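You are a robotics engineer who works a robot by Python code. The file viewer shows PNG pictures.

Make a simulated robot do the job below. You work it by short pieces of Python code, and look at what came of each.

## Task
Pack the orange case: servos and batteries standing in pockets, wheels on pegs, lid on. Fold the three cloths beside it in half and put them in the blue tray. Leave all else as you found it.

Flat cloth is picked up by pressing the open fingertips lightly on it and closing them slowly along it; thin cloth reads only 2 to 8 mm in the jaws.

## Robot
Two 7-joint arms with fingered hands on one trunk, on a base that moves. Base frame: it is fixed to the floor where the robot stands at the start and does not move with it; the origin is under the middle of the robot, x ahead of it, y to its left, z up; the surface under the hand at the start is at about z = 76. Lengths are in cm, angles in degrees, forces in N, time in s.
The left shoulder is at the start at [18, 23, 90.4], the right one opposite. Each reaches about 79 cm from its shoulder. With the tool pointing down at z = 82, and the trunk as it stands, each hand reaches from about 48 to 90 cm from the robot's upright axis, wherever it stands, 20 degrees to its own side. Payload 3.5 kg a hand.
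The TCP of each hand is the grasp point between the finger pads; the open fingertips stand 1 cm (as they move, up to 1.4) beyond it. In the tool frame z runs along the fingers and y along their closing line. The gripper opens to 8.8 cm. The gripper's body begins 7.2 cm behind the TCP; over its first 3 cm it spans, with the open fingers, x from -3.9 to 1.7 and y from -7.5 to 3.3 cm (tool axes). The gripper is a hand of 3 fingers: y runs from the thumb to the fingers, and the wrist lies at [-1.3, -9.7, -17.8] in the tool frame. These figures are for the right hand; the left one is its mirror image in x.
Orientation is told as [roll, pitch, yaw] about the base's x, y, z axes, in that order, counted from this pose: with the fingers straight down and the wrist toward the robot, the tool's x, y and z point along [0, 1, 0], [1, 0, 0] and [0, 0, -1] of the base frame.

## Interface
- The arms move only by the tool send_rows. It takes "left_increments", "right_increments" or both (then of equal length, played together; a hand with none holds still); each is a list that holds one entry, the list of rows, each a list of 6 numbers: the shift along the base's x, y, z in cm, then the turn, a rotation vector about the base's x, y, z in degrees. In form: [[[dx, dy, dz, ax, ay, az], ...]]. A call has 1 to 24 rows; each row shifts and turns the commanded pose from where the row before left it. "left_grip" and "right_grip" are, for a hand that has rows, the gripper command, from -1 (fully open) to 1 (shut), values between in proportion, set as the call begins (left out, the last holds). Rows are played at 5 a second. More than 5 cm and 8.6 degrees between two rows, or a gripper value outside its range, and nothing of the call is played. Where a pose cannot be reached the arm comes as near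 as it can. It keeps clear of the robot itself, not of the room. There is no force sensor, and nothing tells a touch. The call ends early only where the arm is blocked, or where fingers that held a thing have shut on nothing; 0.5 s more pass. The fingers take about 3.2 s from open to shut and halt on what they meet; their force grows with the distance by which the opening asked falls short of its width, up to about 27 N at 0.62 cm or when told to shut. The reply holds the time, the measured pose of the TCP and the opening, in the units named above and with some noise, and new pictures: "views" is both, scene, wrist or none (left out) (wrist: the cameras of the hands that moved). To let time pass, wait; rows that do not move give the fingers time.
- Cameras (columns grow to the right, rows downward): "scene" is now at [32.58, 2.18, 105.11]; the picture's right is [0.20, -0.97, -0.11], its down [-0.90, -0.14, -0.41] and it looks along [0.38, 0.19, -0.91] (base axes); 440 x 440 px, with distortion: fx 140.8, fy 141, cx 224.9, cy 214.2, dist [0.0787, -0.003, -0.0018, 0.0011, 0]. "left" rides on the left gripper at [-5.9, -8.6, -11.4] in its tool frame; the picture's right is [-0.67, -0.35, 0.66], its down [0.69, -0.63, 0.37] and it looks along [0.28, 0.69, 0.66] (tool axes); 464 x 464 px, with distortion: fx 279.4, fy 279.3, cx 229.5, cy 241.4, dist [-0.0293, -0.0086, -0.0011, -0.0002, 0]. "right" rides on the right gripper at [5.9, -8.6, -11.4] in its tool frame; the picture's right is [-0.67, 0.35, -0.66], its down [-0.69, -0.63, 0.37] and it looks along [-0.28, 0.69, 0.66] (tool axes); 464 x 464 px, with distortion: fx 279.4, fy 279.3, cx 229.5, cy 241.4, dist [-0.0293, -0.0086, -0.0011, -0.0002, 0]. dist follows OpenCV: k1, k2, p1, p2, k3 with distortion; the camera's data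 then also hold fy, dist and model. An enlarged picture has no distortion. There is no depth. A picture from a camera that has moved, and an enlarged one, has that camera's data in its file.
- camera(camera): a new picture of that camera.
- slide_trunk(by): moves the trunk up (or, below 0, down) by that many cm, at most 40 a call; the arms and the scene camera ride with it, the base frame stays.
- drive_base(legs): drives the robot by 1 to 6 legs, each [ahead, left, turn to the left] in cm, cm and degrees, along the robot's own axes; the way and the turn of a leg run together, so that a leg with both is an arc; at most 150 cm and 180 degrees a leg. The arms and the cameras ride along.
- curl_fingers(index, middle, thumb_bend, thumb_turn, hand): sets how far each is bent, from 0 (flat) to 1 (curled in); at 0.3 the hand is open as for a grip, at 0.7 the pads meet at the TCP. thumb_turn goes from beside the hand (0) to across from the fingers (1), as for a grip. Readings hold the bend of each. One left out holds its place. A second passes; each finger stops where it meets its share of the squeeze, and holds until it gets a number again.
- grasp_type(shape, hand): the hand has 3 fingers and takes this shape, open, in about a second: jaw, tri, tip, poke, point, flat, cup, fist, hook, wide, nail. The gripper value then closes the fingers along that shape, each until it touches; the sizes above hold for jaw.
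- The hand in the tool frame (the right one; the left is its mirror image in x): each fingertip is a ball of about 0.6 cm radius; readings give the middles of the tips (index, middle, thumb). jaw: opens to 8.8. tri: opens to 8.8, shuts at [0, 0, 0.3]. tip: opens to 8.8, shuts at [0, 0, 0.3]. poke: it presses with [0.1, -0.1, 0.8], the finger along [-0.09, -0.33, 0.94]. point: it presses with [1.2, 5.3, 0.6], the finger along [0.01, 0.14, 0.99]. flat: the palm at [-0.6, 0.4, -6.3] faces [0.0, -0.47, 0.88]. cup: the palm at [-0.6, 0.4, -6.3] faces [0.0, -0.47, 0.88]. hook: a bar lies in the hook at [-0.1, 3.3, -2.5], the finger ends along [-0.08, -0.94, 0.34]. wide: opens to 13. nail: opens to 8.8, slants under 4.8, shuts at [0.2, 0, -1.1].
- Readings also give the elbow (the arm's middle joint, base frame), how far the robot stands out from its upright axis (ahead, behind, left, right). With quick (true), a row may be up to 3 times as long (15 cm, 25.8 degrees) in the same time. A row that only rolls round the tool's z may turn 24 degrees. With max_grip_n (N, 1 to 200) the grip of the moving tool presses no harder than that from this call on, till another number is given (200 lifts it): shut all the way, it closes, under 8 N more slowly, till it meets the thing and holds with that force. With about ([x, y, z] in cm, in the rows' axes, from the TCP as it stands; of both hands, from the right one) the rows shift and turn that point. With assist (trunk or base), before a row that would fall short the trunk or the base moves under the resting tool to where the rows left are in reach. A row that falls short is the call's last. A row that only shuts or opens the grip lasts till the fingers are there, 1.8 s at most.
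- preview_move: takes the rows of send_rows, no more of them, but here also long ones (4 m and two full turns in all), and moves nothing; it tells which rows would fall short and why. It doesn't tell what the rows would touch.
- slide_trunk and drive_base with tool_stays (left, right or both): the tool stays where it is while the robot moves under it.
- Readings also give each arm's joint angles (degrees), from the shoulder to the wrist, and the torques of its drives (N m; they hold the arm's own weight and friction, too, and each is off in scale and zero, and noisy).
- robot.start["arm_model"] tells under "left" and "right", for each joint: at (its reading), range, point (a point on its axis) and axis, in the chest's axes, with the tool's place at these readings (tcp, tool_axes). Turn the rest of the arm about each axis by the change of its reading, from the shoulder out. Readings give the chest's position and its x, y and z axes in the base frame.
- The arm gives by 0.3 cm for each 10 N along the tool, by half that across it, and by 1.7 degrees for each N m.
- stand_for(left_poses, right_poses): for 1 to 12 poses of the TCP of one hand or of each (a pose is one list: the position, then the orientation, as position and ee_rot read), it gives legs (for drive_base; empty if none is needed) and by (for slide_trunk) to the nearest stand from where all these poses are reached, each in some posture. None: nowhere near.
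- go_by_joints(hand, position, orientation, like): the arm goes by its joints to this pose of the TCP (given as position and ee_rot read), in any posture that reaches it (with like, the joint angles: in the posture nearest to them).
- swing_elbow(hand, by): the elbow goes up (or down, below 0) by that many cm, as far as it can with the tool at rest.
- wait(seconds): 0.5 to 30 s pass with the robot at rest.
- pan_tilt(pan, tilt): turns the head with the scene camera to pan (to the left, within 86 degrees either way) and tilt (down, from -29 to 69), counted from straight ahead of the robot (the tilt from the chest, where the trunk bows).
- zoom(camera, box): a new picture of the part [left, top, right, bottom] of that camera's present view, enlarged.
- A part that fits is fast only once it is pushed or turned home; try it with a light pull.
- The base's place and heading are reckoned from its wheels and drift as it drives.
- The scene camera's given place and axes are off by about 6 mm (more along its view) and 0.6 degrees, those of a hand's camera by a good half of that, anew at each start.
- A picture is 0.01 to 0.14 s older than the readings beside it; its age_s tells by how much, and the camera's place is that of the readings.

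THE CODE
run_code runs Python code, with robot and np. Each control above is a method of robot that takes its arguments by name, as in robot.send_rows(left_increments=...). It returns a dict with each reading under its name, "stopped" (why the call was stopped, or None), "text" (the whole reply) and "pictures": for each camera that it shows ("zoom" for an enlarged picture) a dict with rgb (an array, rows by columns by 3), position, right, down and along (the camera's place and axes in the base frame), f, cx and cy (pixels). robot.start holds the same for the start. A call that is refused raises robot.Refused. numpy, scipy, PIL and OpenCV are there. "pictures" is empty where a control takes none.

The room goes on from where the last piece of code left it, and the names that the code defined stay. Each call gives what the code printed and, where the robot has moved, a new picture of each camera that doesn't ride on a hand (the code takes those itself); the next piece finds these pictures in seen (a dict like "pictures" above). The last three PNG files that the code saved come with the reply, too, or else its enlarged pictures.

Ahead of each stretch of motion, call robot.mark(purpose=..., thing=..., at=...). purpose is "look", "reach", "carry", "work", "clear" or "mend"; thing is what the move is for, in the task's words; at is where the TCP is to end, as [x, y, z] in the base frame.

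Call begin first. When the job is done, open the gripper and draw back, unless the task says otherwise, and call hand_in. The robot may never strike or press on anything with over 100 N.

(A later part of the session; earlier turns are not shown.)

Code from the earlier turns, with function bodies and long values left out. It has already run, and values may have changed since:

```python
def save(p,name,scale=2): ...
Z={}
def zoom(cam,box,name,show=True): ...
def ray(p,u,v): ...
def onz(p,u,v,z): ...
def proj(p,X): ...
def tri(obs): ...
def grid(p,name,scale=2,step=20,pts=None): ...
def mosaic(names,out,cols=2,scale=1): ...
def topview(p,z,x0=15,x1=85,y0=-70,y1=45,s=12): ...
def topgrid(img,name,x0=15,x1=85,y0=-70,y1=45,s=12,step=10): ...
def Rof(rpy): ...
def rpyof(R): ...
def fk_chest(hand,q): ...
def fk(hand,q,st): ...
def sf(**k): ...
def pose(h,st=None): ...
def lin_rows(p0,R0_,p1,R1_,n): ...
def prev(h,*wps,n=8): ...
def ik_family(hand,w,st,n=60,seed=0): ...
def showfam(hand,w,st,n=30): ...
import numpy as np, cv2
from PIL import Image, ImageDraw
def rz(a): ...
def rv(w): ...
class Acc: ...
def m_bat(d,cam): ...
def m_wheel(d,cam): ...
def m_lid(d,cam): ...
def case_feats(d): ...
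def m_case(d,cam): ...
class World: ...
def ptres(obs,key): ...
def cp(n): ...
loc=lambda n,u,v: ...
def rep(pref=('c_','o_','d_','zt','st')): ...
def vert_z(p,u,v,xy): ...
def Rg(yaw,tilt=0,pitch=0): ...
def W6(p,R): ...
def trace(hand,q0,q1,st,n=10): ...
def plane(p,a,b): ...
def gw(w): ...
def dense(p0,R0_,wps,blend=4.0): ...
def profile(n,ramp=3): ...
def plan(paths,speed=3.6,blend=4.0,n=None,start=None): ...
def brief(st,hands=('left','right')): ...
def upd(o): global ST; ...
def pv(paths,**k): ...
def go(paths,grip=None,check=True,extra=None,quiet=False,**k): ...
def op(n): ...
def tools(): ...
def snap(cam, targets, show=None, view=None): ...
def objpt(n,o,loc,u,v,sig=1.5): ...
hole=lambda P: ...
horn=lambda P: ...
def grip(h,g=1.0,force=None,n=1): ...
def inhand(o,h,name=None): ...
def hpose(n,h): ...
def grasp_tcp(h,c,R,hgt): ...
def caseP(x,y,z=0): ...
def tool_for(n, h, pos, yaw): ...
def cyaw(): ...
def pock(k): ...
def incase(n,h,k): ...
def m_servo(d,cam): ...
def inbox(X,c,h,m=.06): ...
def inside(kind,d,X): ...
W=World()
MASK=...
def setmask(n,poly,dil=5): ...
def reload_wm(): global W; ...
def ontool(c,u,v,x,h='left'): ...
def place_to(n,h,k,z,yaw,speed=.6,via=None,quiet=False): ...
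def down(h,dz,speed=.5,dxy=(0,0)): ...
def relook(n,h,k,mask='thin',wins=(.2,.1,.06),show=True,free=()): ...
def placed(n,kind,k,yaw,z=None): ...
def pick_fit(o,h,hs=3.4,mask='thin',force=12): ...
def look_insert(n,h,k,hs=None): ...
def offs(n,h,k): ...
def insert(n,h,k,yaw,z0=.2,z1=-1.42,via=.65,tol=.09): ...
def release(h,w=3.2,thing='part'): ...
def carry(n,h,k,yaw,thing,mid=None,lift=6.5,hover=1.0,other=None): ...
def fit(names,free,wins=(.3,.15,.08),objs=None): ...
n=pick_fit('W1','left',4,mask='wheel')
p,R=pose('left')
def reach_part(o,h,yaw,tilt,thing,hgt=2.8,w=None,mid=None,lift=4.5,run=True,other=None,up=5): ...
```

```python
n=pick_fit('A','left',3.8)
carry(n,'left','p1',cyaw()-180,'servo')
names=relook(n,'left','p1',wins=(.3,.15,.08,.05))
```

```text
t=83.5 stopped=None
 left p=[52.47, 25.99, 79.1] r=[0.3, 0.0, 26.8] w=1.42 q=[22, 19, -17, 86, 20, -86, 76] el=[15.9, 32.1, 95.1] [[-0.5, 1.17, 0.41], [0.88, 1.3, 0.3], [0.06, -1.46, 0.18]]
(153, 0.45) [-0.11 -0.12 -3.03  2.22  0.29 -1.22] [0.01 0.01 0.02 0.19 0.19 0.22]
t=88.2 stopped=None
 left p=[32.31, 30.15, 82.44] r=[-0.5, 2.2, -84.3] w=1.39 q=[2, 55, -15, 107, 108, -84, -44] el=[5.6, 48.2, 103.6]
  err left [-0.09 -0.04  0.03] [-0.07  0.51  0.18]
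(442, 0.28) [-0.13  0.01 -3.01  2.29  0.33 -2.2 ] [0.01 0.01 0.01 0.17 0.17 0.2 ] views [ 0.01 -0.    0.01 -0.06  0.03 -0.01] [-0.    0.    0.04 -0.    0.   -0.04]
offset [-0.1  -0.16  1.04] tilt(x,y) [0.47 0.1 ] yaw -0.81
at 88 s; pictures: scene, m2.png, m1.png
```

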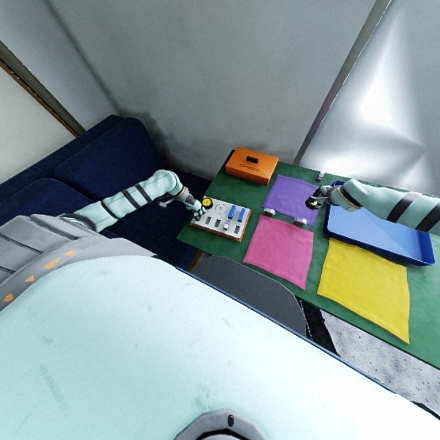

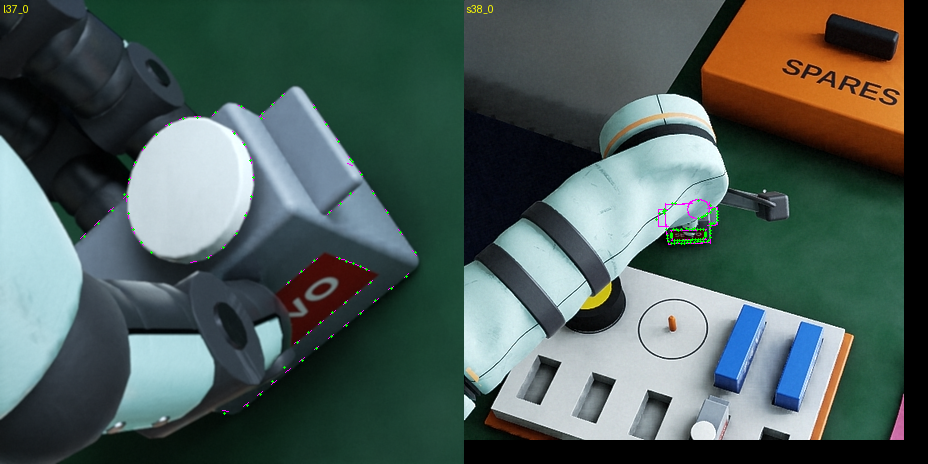

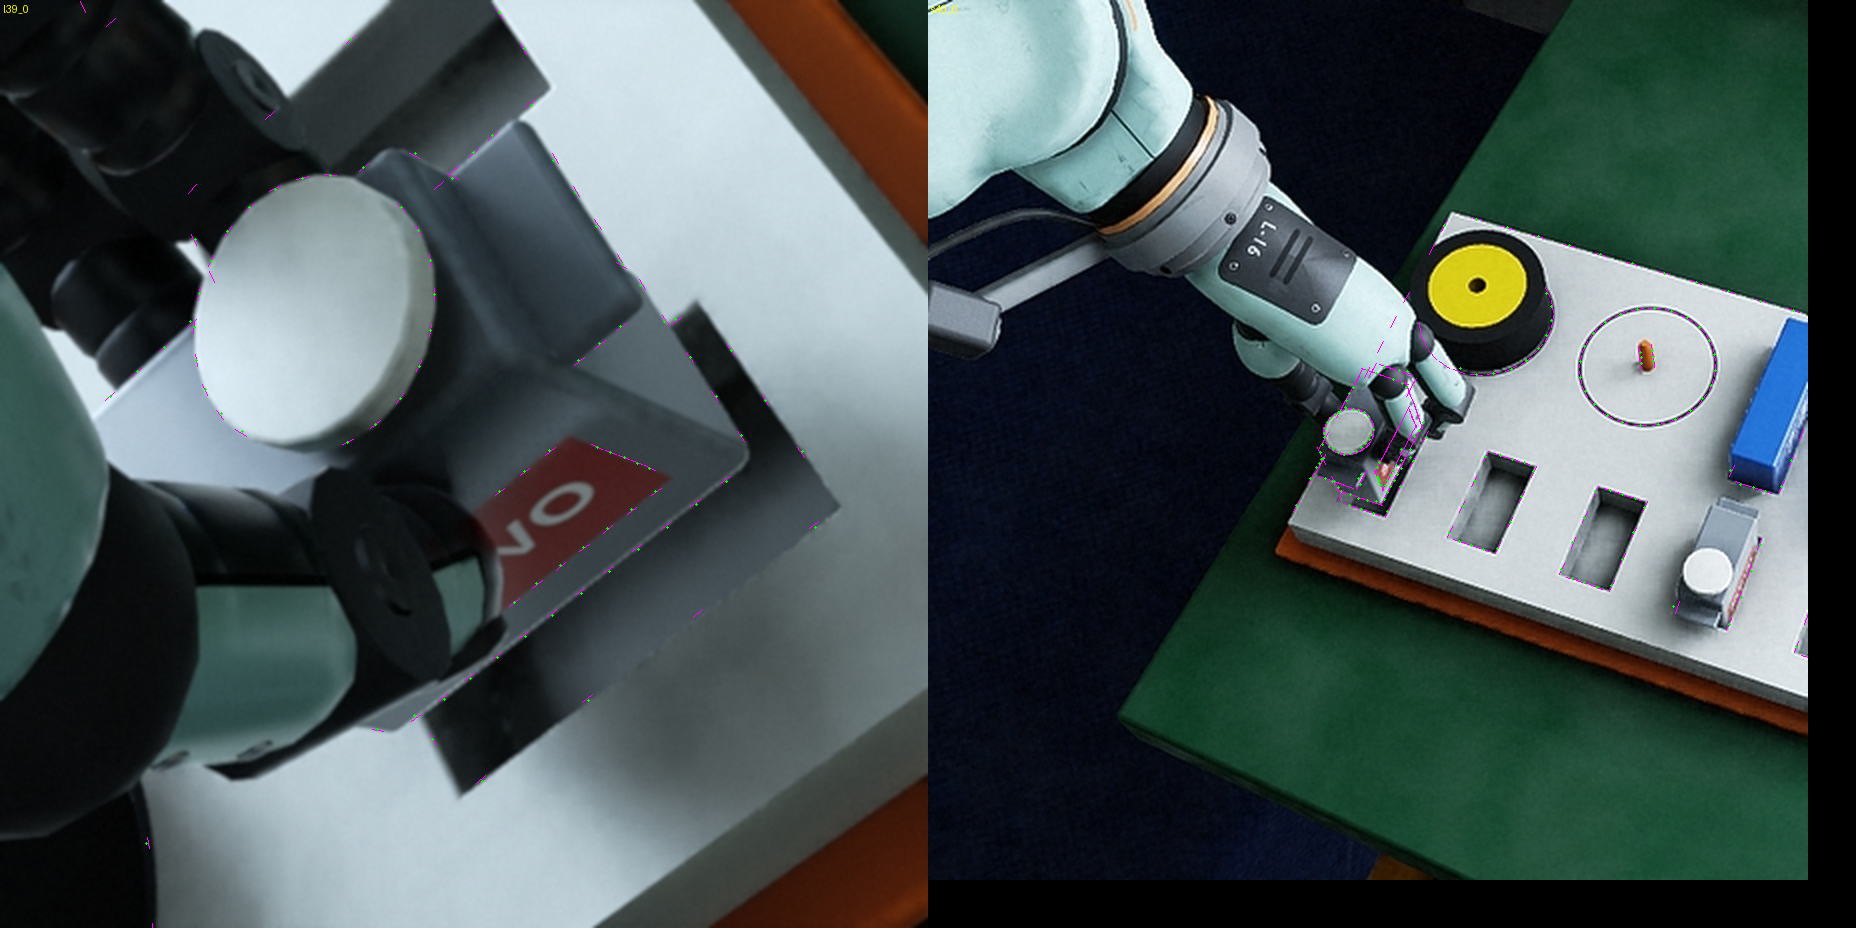

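```python
if insert('A_h','left','p1',cyaw()-180): names=relook('A_h','left','p1')
```

```text
offset [-0.01  0.05  0.24] tilt(x,y) [-0.22 -0.12] yaw 0.06
t=90.6 stopped=None
 left p=[32.4, 30.28, 80.02] r=[0.2, 2.4, -83.5] w=1.37 q=[1, 51, -15, 104, 104, -83, -47] el=[5.1, 47.1, 102.0]
  err left [ 0.04 -0.04  0.04] [-0.   0.  -0.1]
offset [ 0.04 -0.03 -1.38] tilt(x,y) [-0.22 -0.12] yaw -0.04
(375, 0.3) [-0.07 -0.01 -3.01  2.11 -0.28 -1.42] [0.02 0.03 0.02 0.39 0.34 0.35] views [-0.    0.01  0.01 -0.05  0.04 -0.08] [-0.01  0.    0.04 -0.01  0.   -0.06]
offset [-0.02 -0.01 -1.37] tilt(x,y) [ 0.39 -0.28] yaw 0.76
at 91 s; pictures: scene, m1.png
```

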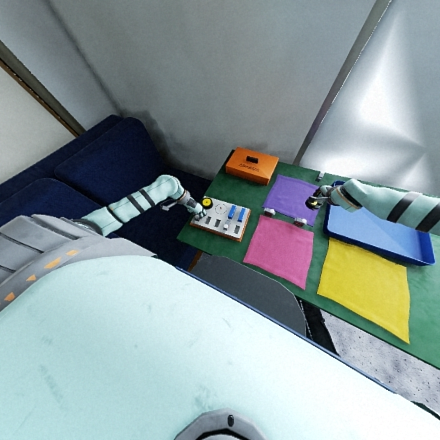

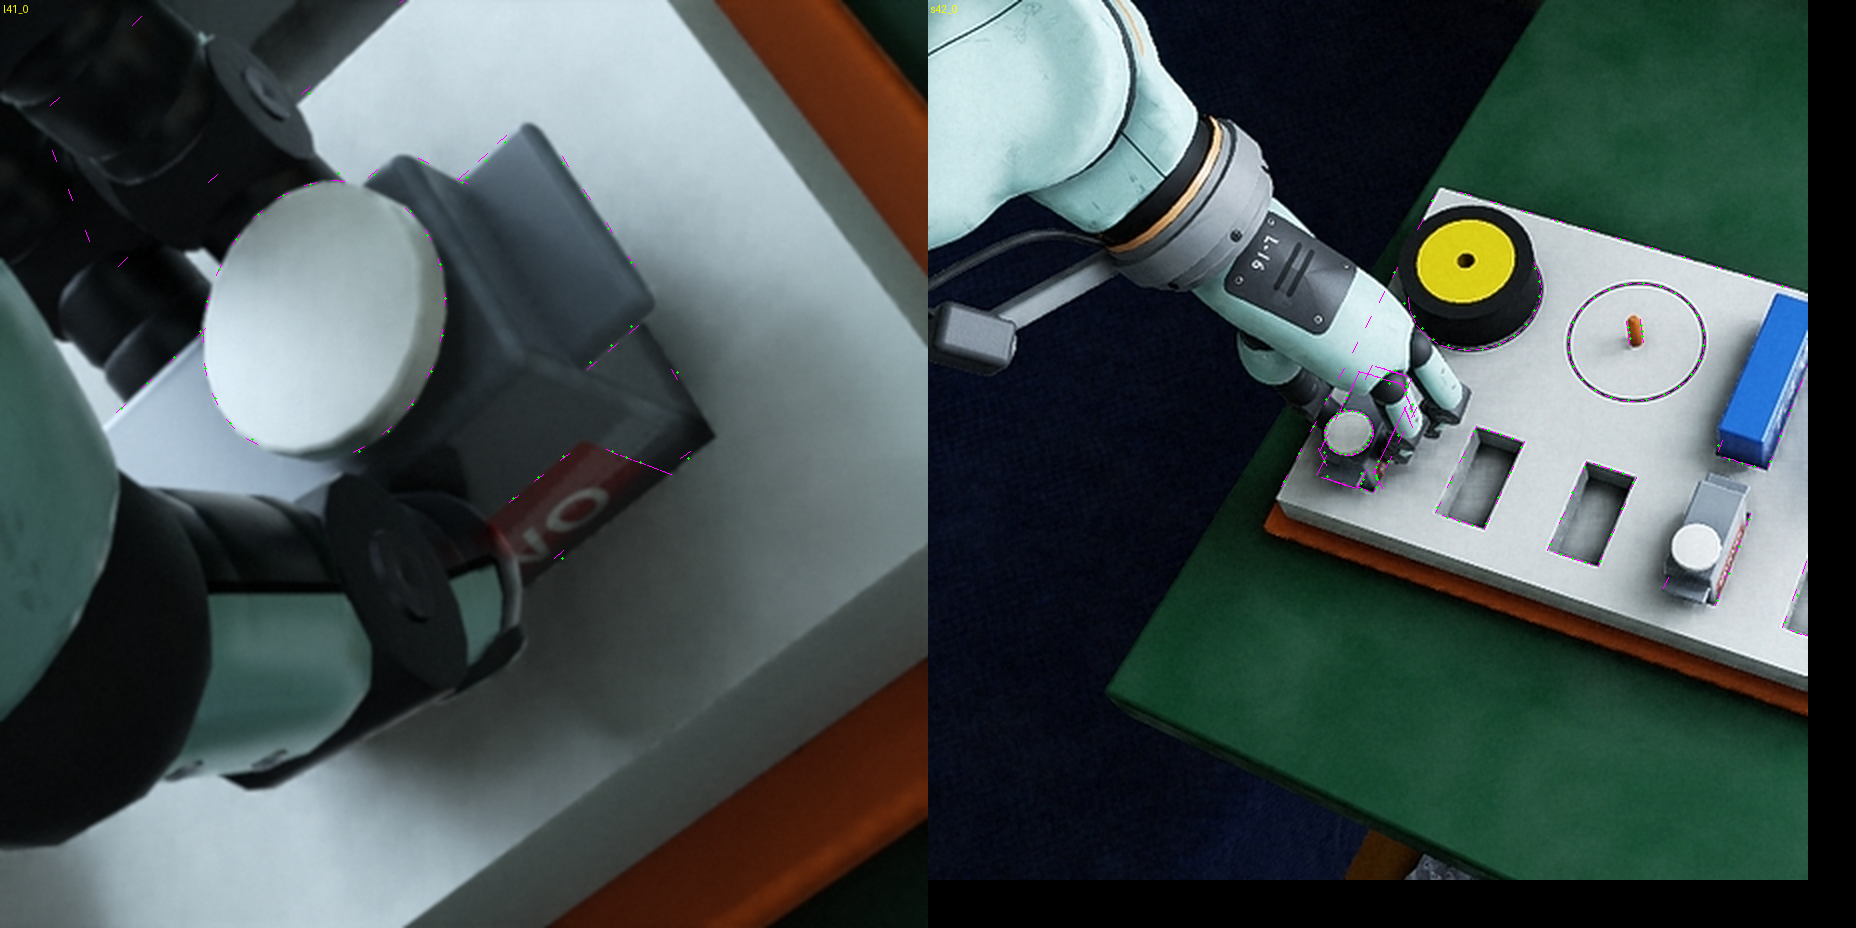

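```python
oth={'right':[([50,-36,89],Rg(-5))]}
print(reach_part('B','left',-4,0,'servo',run=False,other=oth,lift=5,up=5.5))
release('left',3.6,'servo');placed('Ap','servo','p1',cyaw()-180)
reach_part('B','left',W.P['o_B'][5]+90,0,'servo',other=oth,lift=5,up=5.5)
print(pv({'left':[([49.66,-14.98,85],Rg(-1.6)),([49.66,-14.98,79.1],Rg(-1.6))]}),pv({'left':[([49.66,-14.98,85],Rg(-1.6,-20)),([49.66,-14.98,79.1],Rg(-1.6,-20))]}))
```

```text
(18, 'every row is in reach')
t=92.2 stopped=None
 left p=[32.41, 30.28, 80.0] r=[0.2, 2.4, -83.4] w=3.31 q=[1, 51, -15, 104, 104, -83, -47] el=[5.1, 47.0, 102.0] [[-0.6, 2.35, 0.49], [1.05, 2.39, 0.28], [0.14, -2.48, 0.33]]
t=96.4 stopped=None
 left p=[49.21, -0.79, 79.1] r=[0.1, -0.2, -3.9] w=3.36 q=[36, 8, -48, 78, 22, -83, 79] el=[21.5, 23.7, 97.0]
 right p=[50.07, -36.12, 89.04] r=[0.1, -0.1, -4.9] w=5.57 q=[63, 79, -88, 104, -153, 45, -115] el=[20.0, -50.0, 121.6]
  err left [-0.02 -0.06  0.01] [ 0.09 -0.21 -0.  ]
  err right [ 0.07 -0.12  0.04] [ 0.09 -0.11  0.1 ]
(67, 0.19) moved by [-0.02 -0.02  0.  ]
(9, 'every row is in reach') (9, 'every row is in reach')
at 96 s; pictures: scene, m3.png
```

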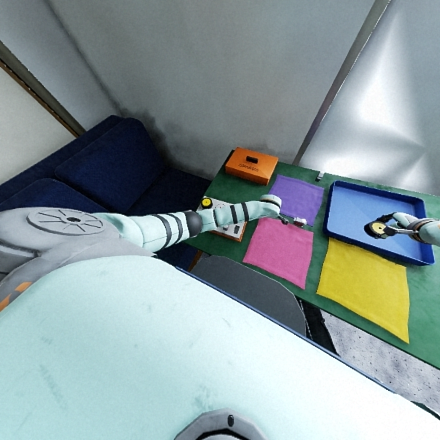

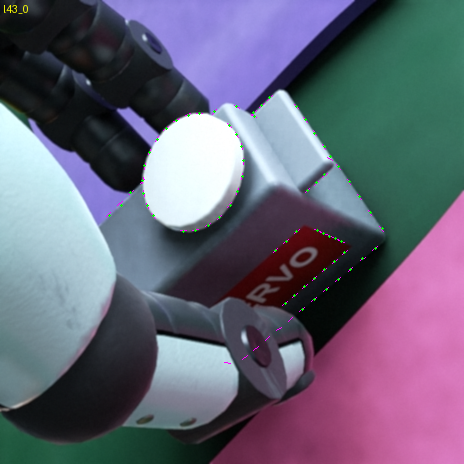

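```python
n=pick_fit('B','left',3.8)
carry(n,'left','p2',cyaw()-180,'servo',lift=7)
names=relook(n,'left','p2',wins=(.3,.15,.08,.05))
```

```text
t=98.1 stopped=None
 left p=[49.22, -0.8, 79.1] r=[0.1, -0.2, -3.9] w=1.1 q=[36, 8, -48, 79, 22, -83, 79] el=[21.5, 23.7, 97.0] [[-0.49, 1.16, 0.34], [0.91, 1.34, 0.26], [0.14, -1.56, 0.32]]
(95, 0.22) [-0.16 -0.15 -3.07  0.9  -0.1  -3.06] [0.01 0.01 0.03 0.21 0.2  0.23]
t=102.0 stopped=None
 left p=[32.69, 25.3, 82.43] r=[0.1, 0.5, -82.6] w=1.08 q=[14, 66, -39, 111, 104, -59, -42] el=[10.2, 50.5, 108.5]
  err left [-0.01  0.06 -0.03] [-0.21  0.07 -0.11]
(438, 0.26) [-0.23 -0.04 -3.06  1.    1.36 -1.51] [0.01 0.01 0.01 0.17 0.18 0.22] views [-0.02 -0.01  0.01 -0.09 -0.   -0.05] [-0.01  0.    0.05 -0.01  0.01 -0.03]
offset [ 0.06 -0.05  0.98] tilt(x,y) [-1.37  0.23] yaw 1.43
at 102 s; pictures: scene, m2.png, m1.png
```

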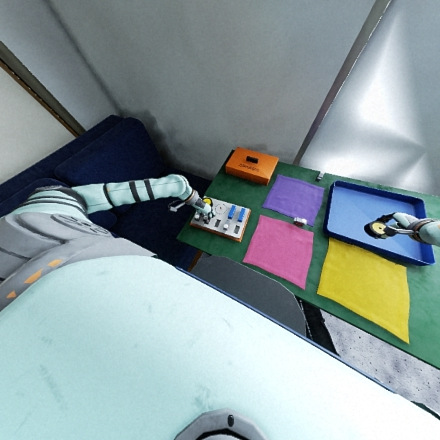

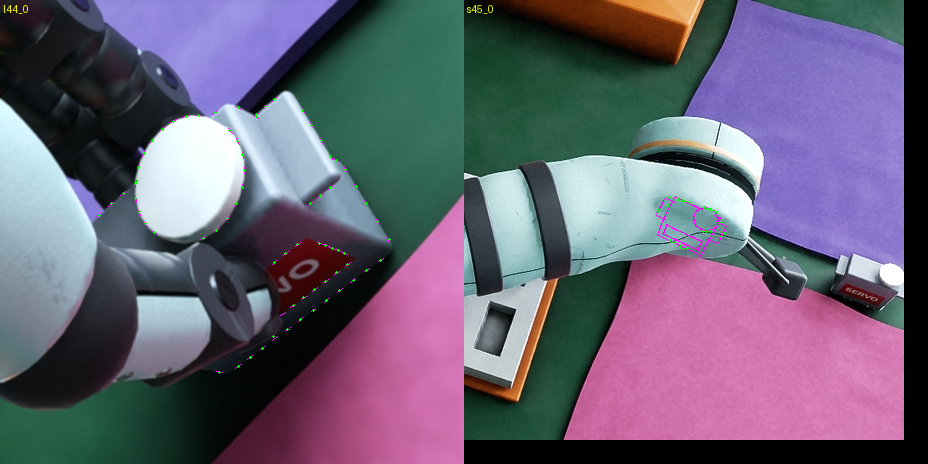

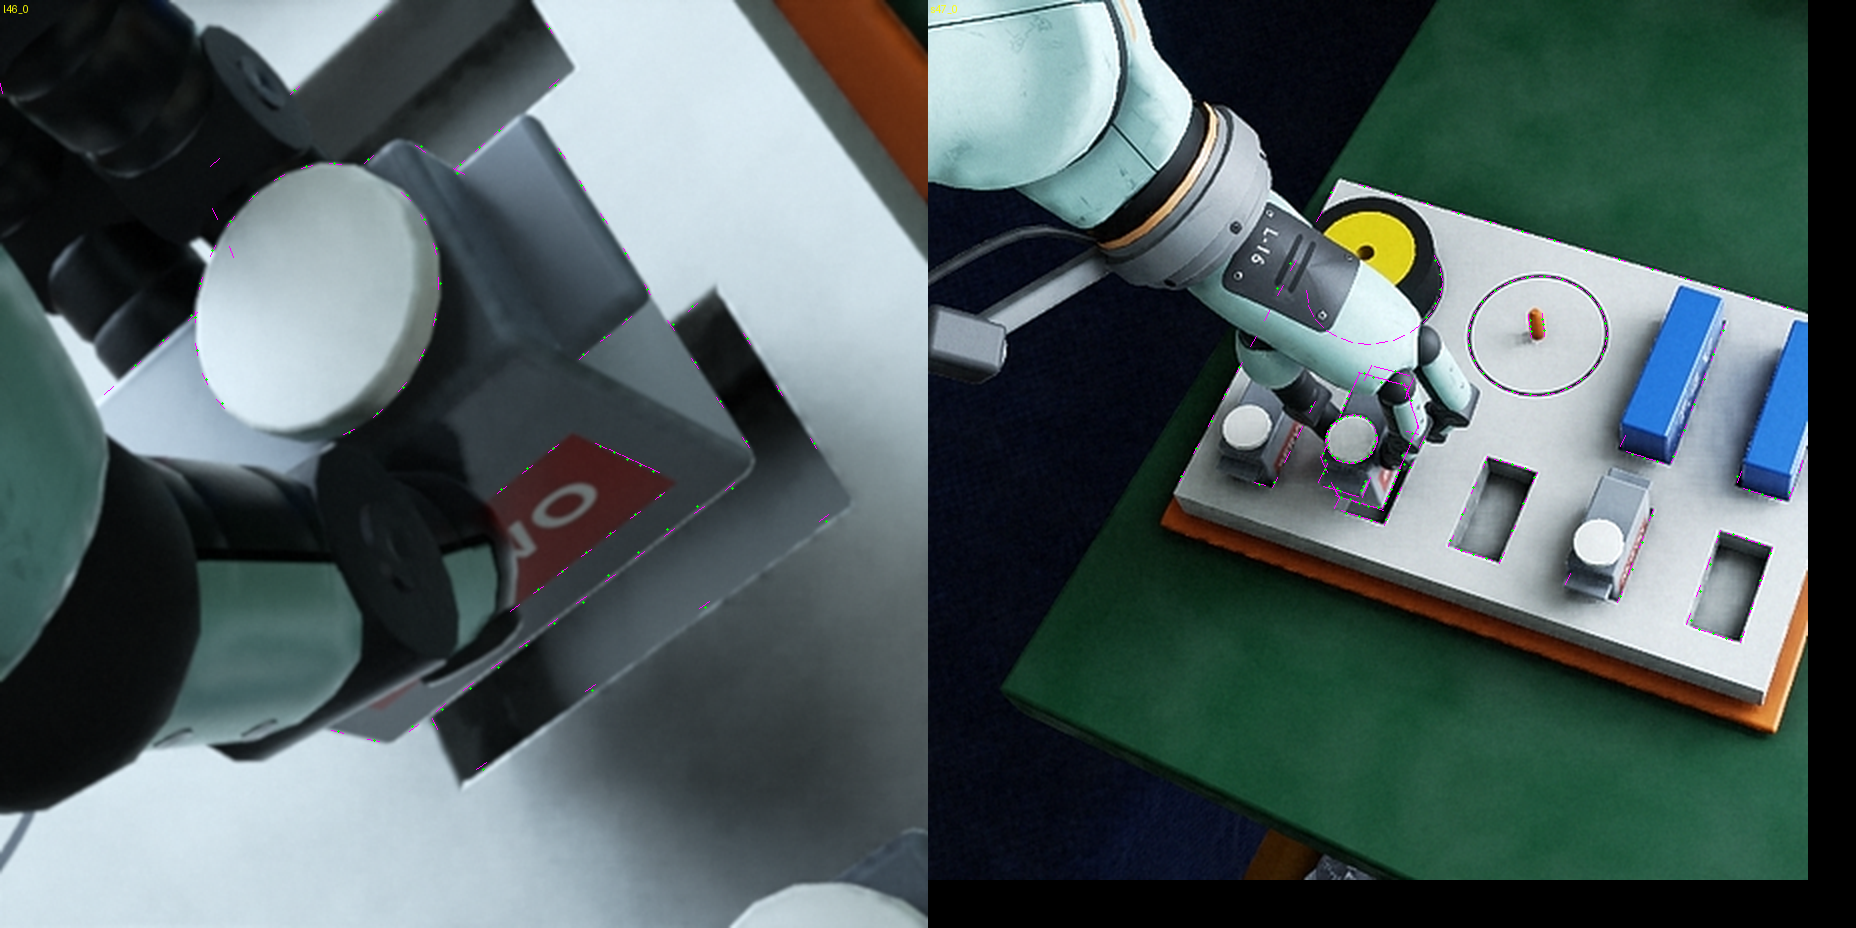

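```python
if insert('B_h','left','p2',cyaw()-180): names=relook('B_h','left','p2')
print(reach_part('C','left',-1.6,0,'servo',run=False,lift=5,up=5.5),reach_part('C','left',-1.6,-15,'servo',run=False,lift=5,up=5.5))
```

```text
offset [-0.03  0.06  0.2 ] tilt(x,y) [0.14 0.11] yaw 0.15
t=104.9 stopped=None
 left p=[32.66, 25.3, 80.08] r=[-1.4, 0.7, -83.8] w=1.03 q=[15, 63, -41, 106, 105, -60, -46] el=[10.6, 49.61, 107.1]
  err left [-0.03 -0.07  0.05] [0.  0.  0.1]
offset [-0.05 -0.04 -1.37] tilt(x,y) [0.14 0.11] yaw 0.25
(352, 0.27) [-0.24 -0.08 -3.07  0.72  1.42 -1.29] [0.03 0.03 0.02 0.44 0.41 0.44] views [ 0.    0.02 -0.03 -0.07  0.02 -0.09] [-0.01  0.    0.03 -0.01 -0.   -0.03]
offset [-0.04 -0.01 -1.38] tilt(x,y) [ 0.09 -0.18] yaw 0.47
(19, 'every row is in reach') (19, 'every row is in reach')
at 105 s; pictures: scene, m1.png
```

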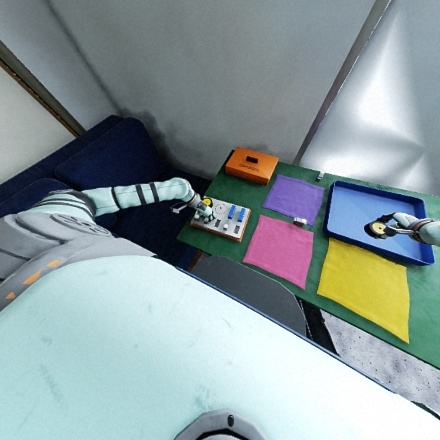

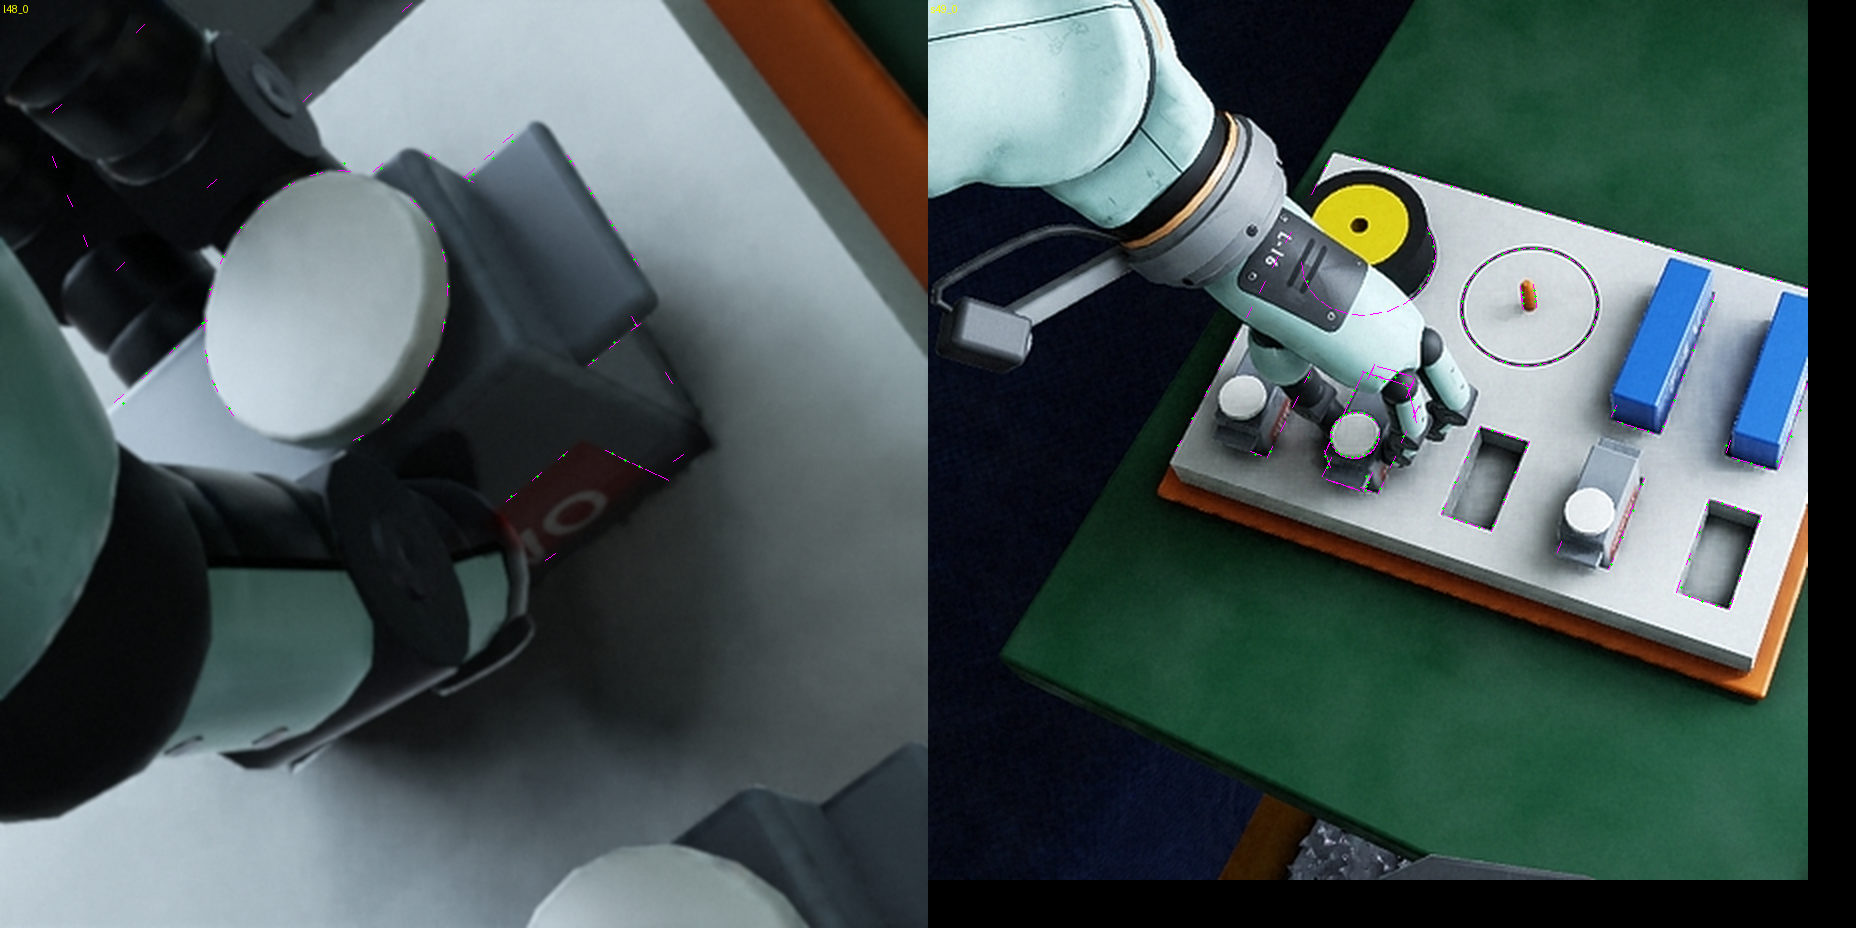

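```python
release('left',3.4,'servo');placed('Bp','servo','p2',cyaw()-180)
reach_part('C','left',W.P['o_C'][5]+90,-8,'servo',lift=5,up=5.5)
v2,n2=snap('scene',[(['Ap','Bp','Dp','case','W1p','bat1p','bat2p'],op('case'),9)]);Image.fromarray(Z[n2[0]]['rgb']).resize((880,880),Image.LANCZOS).save('m1.png')
```

```text
t=106.2 stopped=None
 left p=[32.65, 25.3, 80.05] r=[-1.4, 0.7, -83.8] w=3.38 q=[15, 63, -41, 106, 105, -60, -46] el=[10.6, 49.61, 107.1] [[-0.46, 2.34, 0.4], [0.95, 2.31, 0.37], [-0.07, -2.4, 0.18]]
t=110.5 stopped=None
 left p=[49.66, -15.08, 79.13] r=[-7.8, 0.1, -1.7] w=3.43 q=[58, -8, -68, 48, 32, -68, 99] el=[26.5, 13.1, 104.2]
  err left [-0.01 -0.06  0.03] [ 0.2   0.09 -0.36]
(64, 0.23) moved by [-0.04 -0.02  0.  ]
at 110 s; pictures: scene, m3.png, m1.png
```

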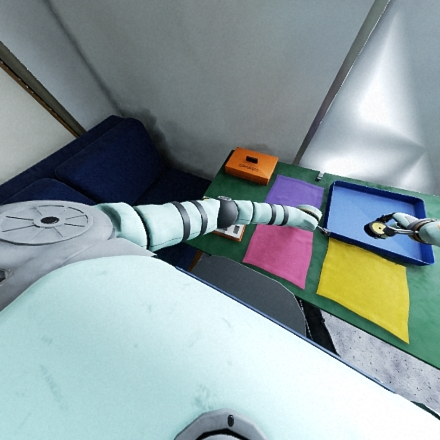

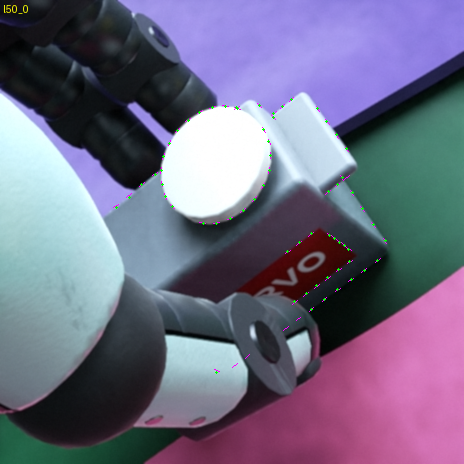

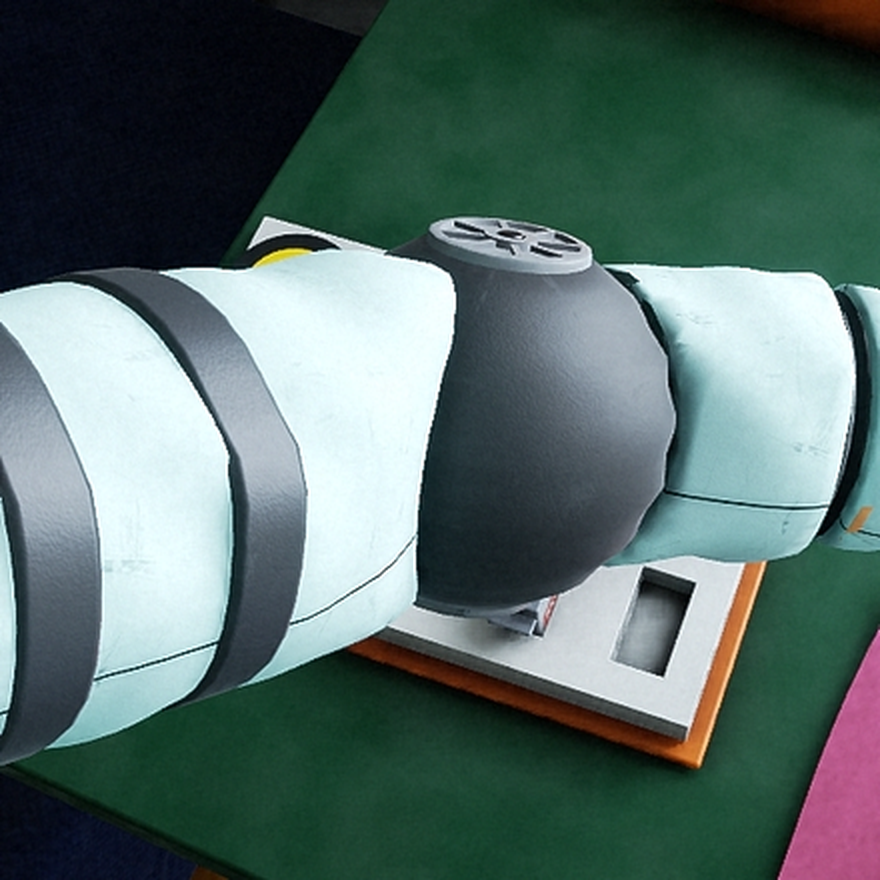

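```python
def pick_fit(o,h,hs=3.4,mask='thin',force=12,scene=False):
    grip(h,1,force);n=inhand(o,h);X=op(o)+[0,0,1.8]
    v,n1=snap(h,[([n],X,hs)]);n2=snap('scene',[([n],X,4)])[1] if scene else []
    if mask: setmask(n1[0],MASK[mask],3)
    print(fit(n1+n2,['o_'+n],wins=(.3,.15,.08)),W.P['o_'+n],W.sd['o_'+n]);W.draw(n1+n2,'m2.png')
    return n
n=pick_fit('C','left',3.8)
carry(n,'left','p5',cyaw()-180,'servo',lift=6.5)
names=relook(n,'left','p5',wins=(.3,.15,.08,.05))
```

```text
t=112.0 stopped=None
 left p=[49.66, -15.06, 79.12] r=[-7.7, 0.1, -1.8] w=1.51 q=[58, -8, -68, 48, 32, -68, 99] el=[26.5, 13.1, 104.2] [[-0.39, 1.27, 0.41], [0.98, 1.29, 0.24], [0.0, -1.49, 0.22]]
(70, 0.22) [-0.12 -0.11 -3.04  0.32  0.43  2.19] [0.01 0.02 0.03 0.24 0.2  0.25]
t=116.3 stopped=None
 left p=[33.86, 10.41, 82.49] r=[-8.4, 0.5, -88.1] w=1.42 q=[58, 54, -86, 106, 104, -40, -26] el=[26.1, 42.9, 112.6]
  err left [-0.02  0.02  0.06] [0.07 0.27 0.2 ]
(349, 0.34) [-0.11 -0.03 -3.    0.24  0.31 -0.1 ] [0.01 0.01 0.02 0.17 0.17 0.21] views [-0.01  0.01 -0.03 -0.02 -0.02 -0.  ] [-0.01 -0.    0.03 -0.01  0.01 -0.01]
offset [-0.04 -0.05  1.11] tilt(x,y) [ 0.38 -0.18] yaw -2.09
at 116 s; pictures: scene, m2.png, m1.png
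```

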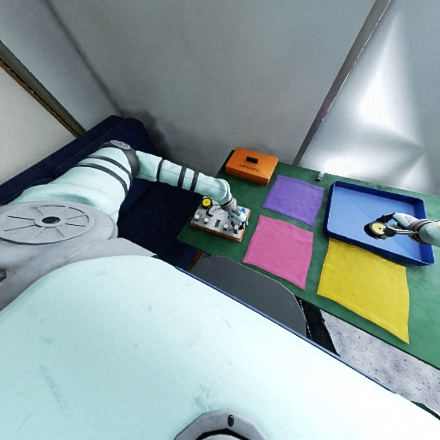

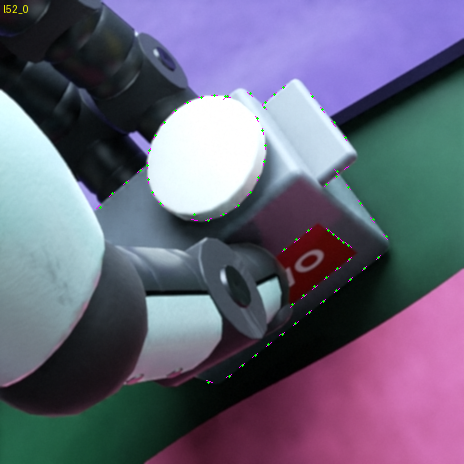

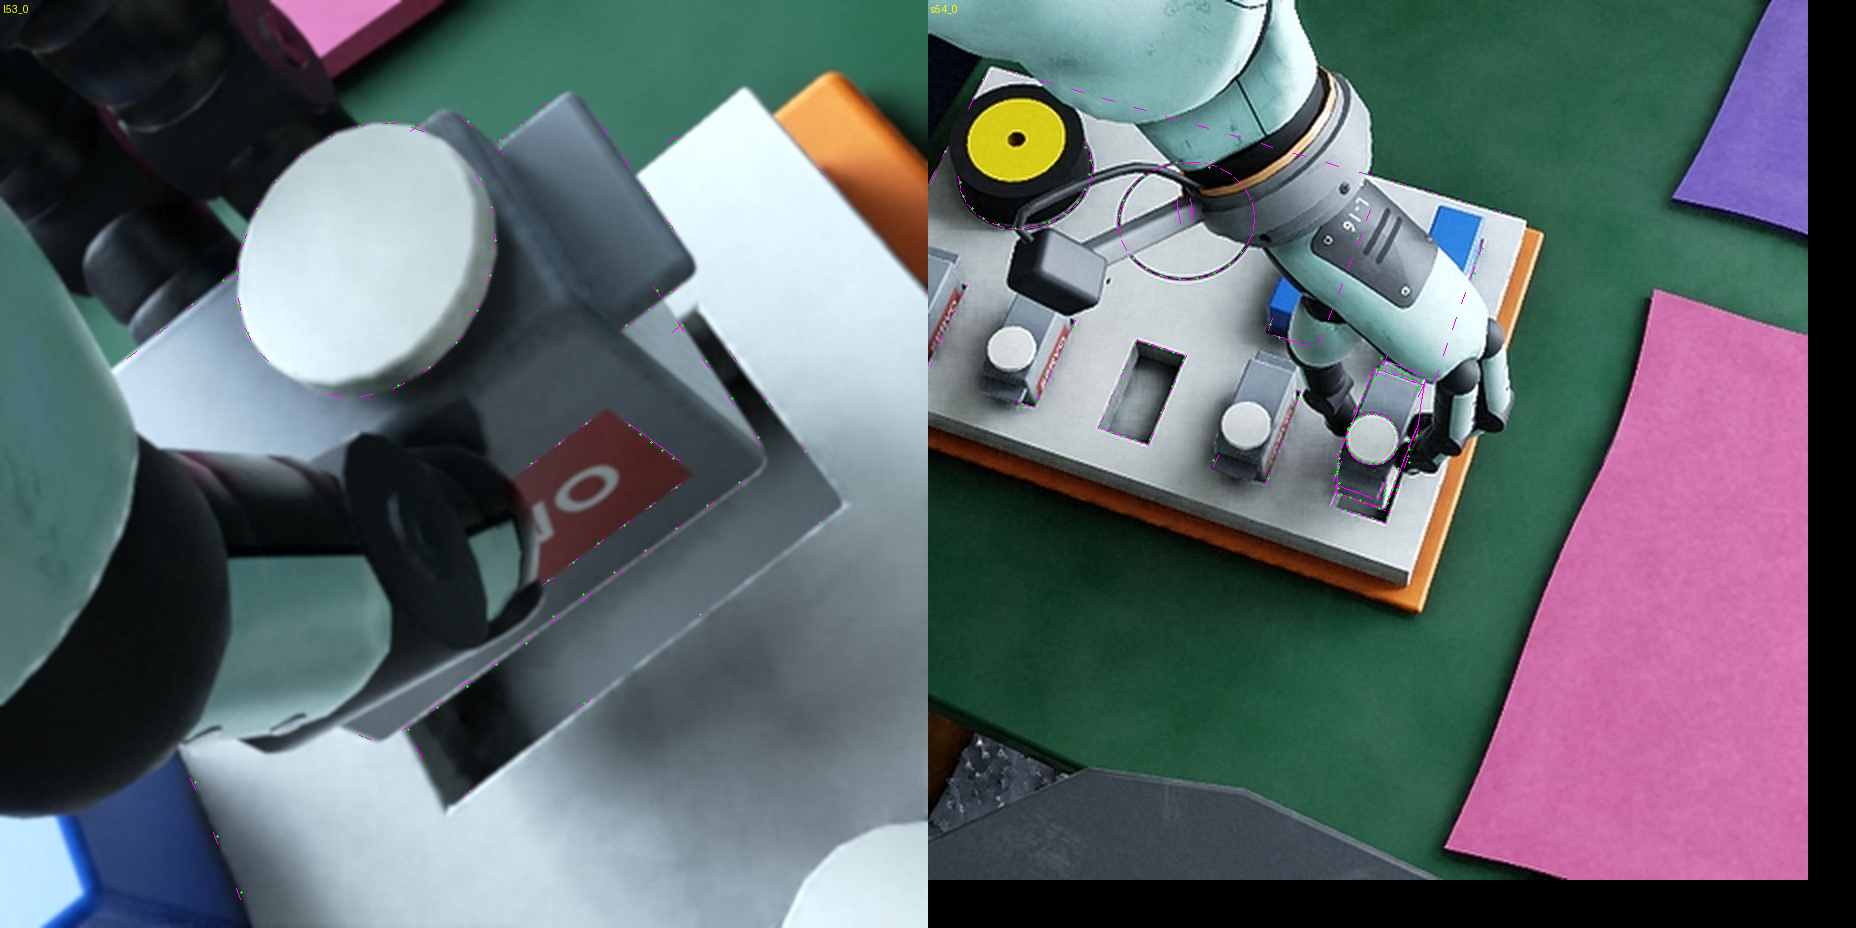

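```python
if insert('C_h','left','p5',cyaw()-180): names=relook('C_h','left','p5')
```

```text
offset [-0.02 -0.02  0.21] tilt(x,y) [-0.01 -0.16] yaw -0.20
t=119.1 stopped=None
 left p=[33.87, 10.44, 80.0] r=[-8.0, 0.5, -86.2] w=1.49 q=[55, 52, -87, 103, 101, -38, -26] el=[25.6, 42.5, 111.0]
  err left [ 0.01 -0.01  0.04] [0. 0. 0.]
offset [-0.   -0.02 -1.38] tilt(x,y) [-0.01 -0.16] yaw -0.20
(290, 0.46) [-0.17 -0.12 -2.9  -0.34  1.16  2.95] [0.01 0.02 0.02 0.31 0.21 0.24] views [-0.03  0.01  0.02 -0.01 -0.05 -0.08] [ 0.01 -0.01  0.02 -0.01 -0.   -0.1 ]
offset [ 0.05  0.07 -1.29] tilt(x,y) [-0.86 -0.74] yaw 2.85
at 119 s; pictures: scene, m1.png
```

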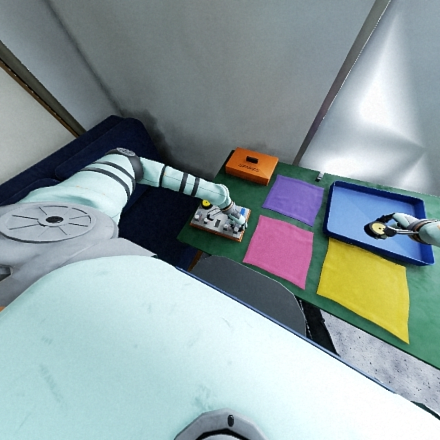

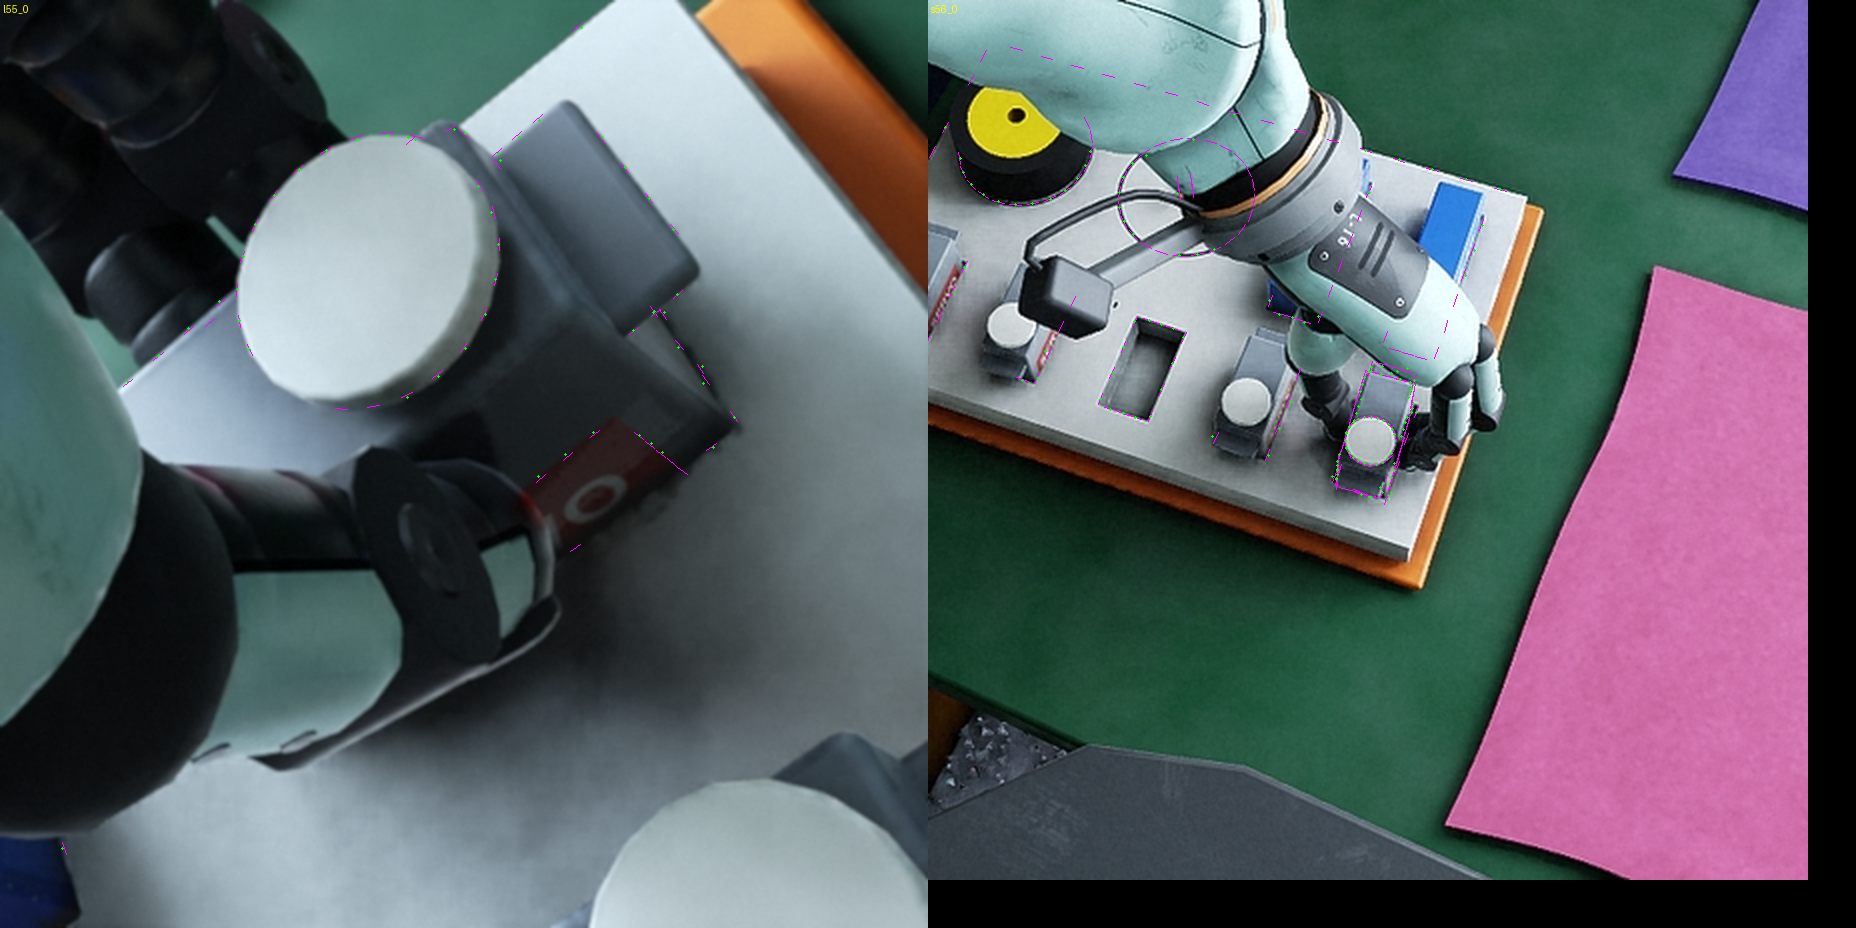

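```python
release('left',3.4,'servo');placed('Cp','servo','p5',cyaw()-180)
p,R=pose('left')
robot.mark(purpose='reach',thing='lid',at=[60,38,90])
go({'left':[(p+[0,0,5.5],R),([60,38,90],Rg(-25))]},blend=4)
for yw in(-10,0,10,20,30):
    print(yw,pv({'right':[([44,5,88],Rg(yw)),([41.3,22.3,85],Rg(yw)),([41.3,22.3,80.2],Rg(yw))]}))
v2,n2=snap('scene',[(['Ap','Bp','Cp','Dp','case','W1p','bat1p','bat2p'],op('case'),9)]);Image.fromarray(Z[n2[0]]['rgb']).resize((880,880),Image.LANCZOS).save('m1.png')
```

```text
t=120.5 stopped=None
 left p=[33.88, 10.47, 79.96] r=[-8.0, 0.5, -86.2] w=3.36 q=[55, 52, -87, 103, 101, -38, -27] el=[25.6, 42.5, 111.0] [[-0.46, 2.32, 0.29], [0.95, 2.32, 0.28], [-0.03, -2.42, 0.26]]
t=123.8 stopped=None
 left p=[60.02, 38.05, 89.93] r=[0.3, -0.2, -24.8] w=3.38 q=[63, 65, -78, 65, 118, -36, -14] el=[25.0, 45.9, 118.0]
  err left [ 0.02  0.05 -0.07] [ 0.19 -0.31  0.2 ]
-10 (21, 'right hand would fall short: row 5, 6, 21 (row 5: joint 5 at its end (1 is at the shoulder); short by 3.0 cm and 0.0 degrees; no clear posture reaches the last pose from here; it does with the base 7.1 cm ahead and 7.1 to the left; it does with the tool turned by [30.0, -5.0, 0.0] degrees about the base axes; with assist the robot looks for a place from which the rows are in reach)')
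0 (21, 'right hand would fall short: row 5, 6, 7 (row 5: joint 5 at its end (1 is at the shoulder); short by 2.3 cm and 0.0 degrees; the last pose is in reach with the trunk moved by -10.0 cm; with assist the robot looks for a place from which the rows are in reach)')
10 (21, 'right hand would fall short: row 5, 6, 7, 8 (row 5: joint 5 at its end (1 is at the shoulder); short by 1.2 cm and 0.0 degrees; the last pose is in reach with the trunk moved by -5.0 cm; with assist the robot looks for a place from which the rows are in reach)')
20 (21, 'right hand would fall short: row 6, 7, 8, 9 (row 6: joint 5 at its end (1 is at the shoulder); short by 3.2 cm and 2.0 degrees; another posture of the arm reaches the last pose; with assist the robot looks for a place from which the rows are in reach)')
30 (21, 'right hand would fall short: row 7, 8, 9 (row 7: joint 5 at its end (1 is at the shoulder); short by 3.7 cm and 3.0 degrees; another posture of the arm reaches the last pose; with assist the robot looks for a place from which the rows are in reach)')
at 124 s; pictures: scene, m1.png
```

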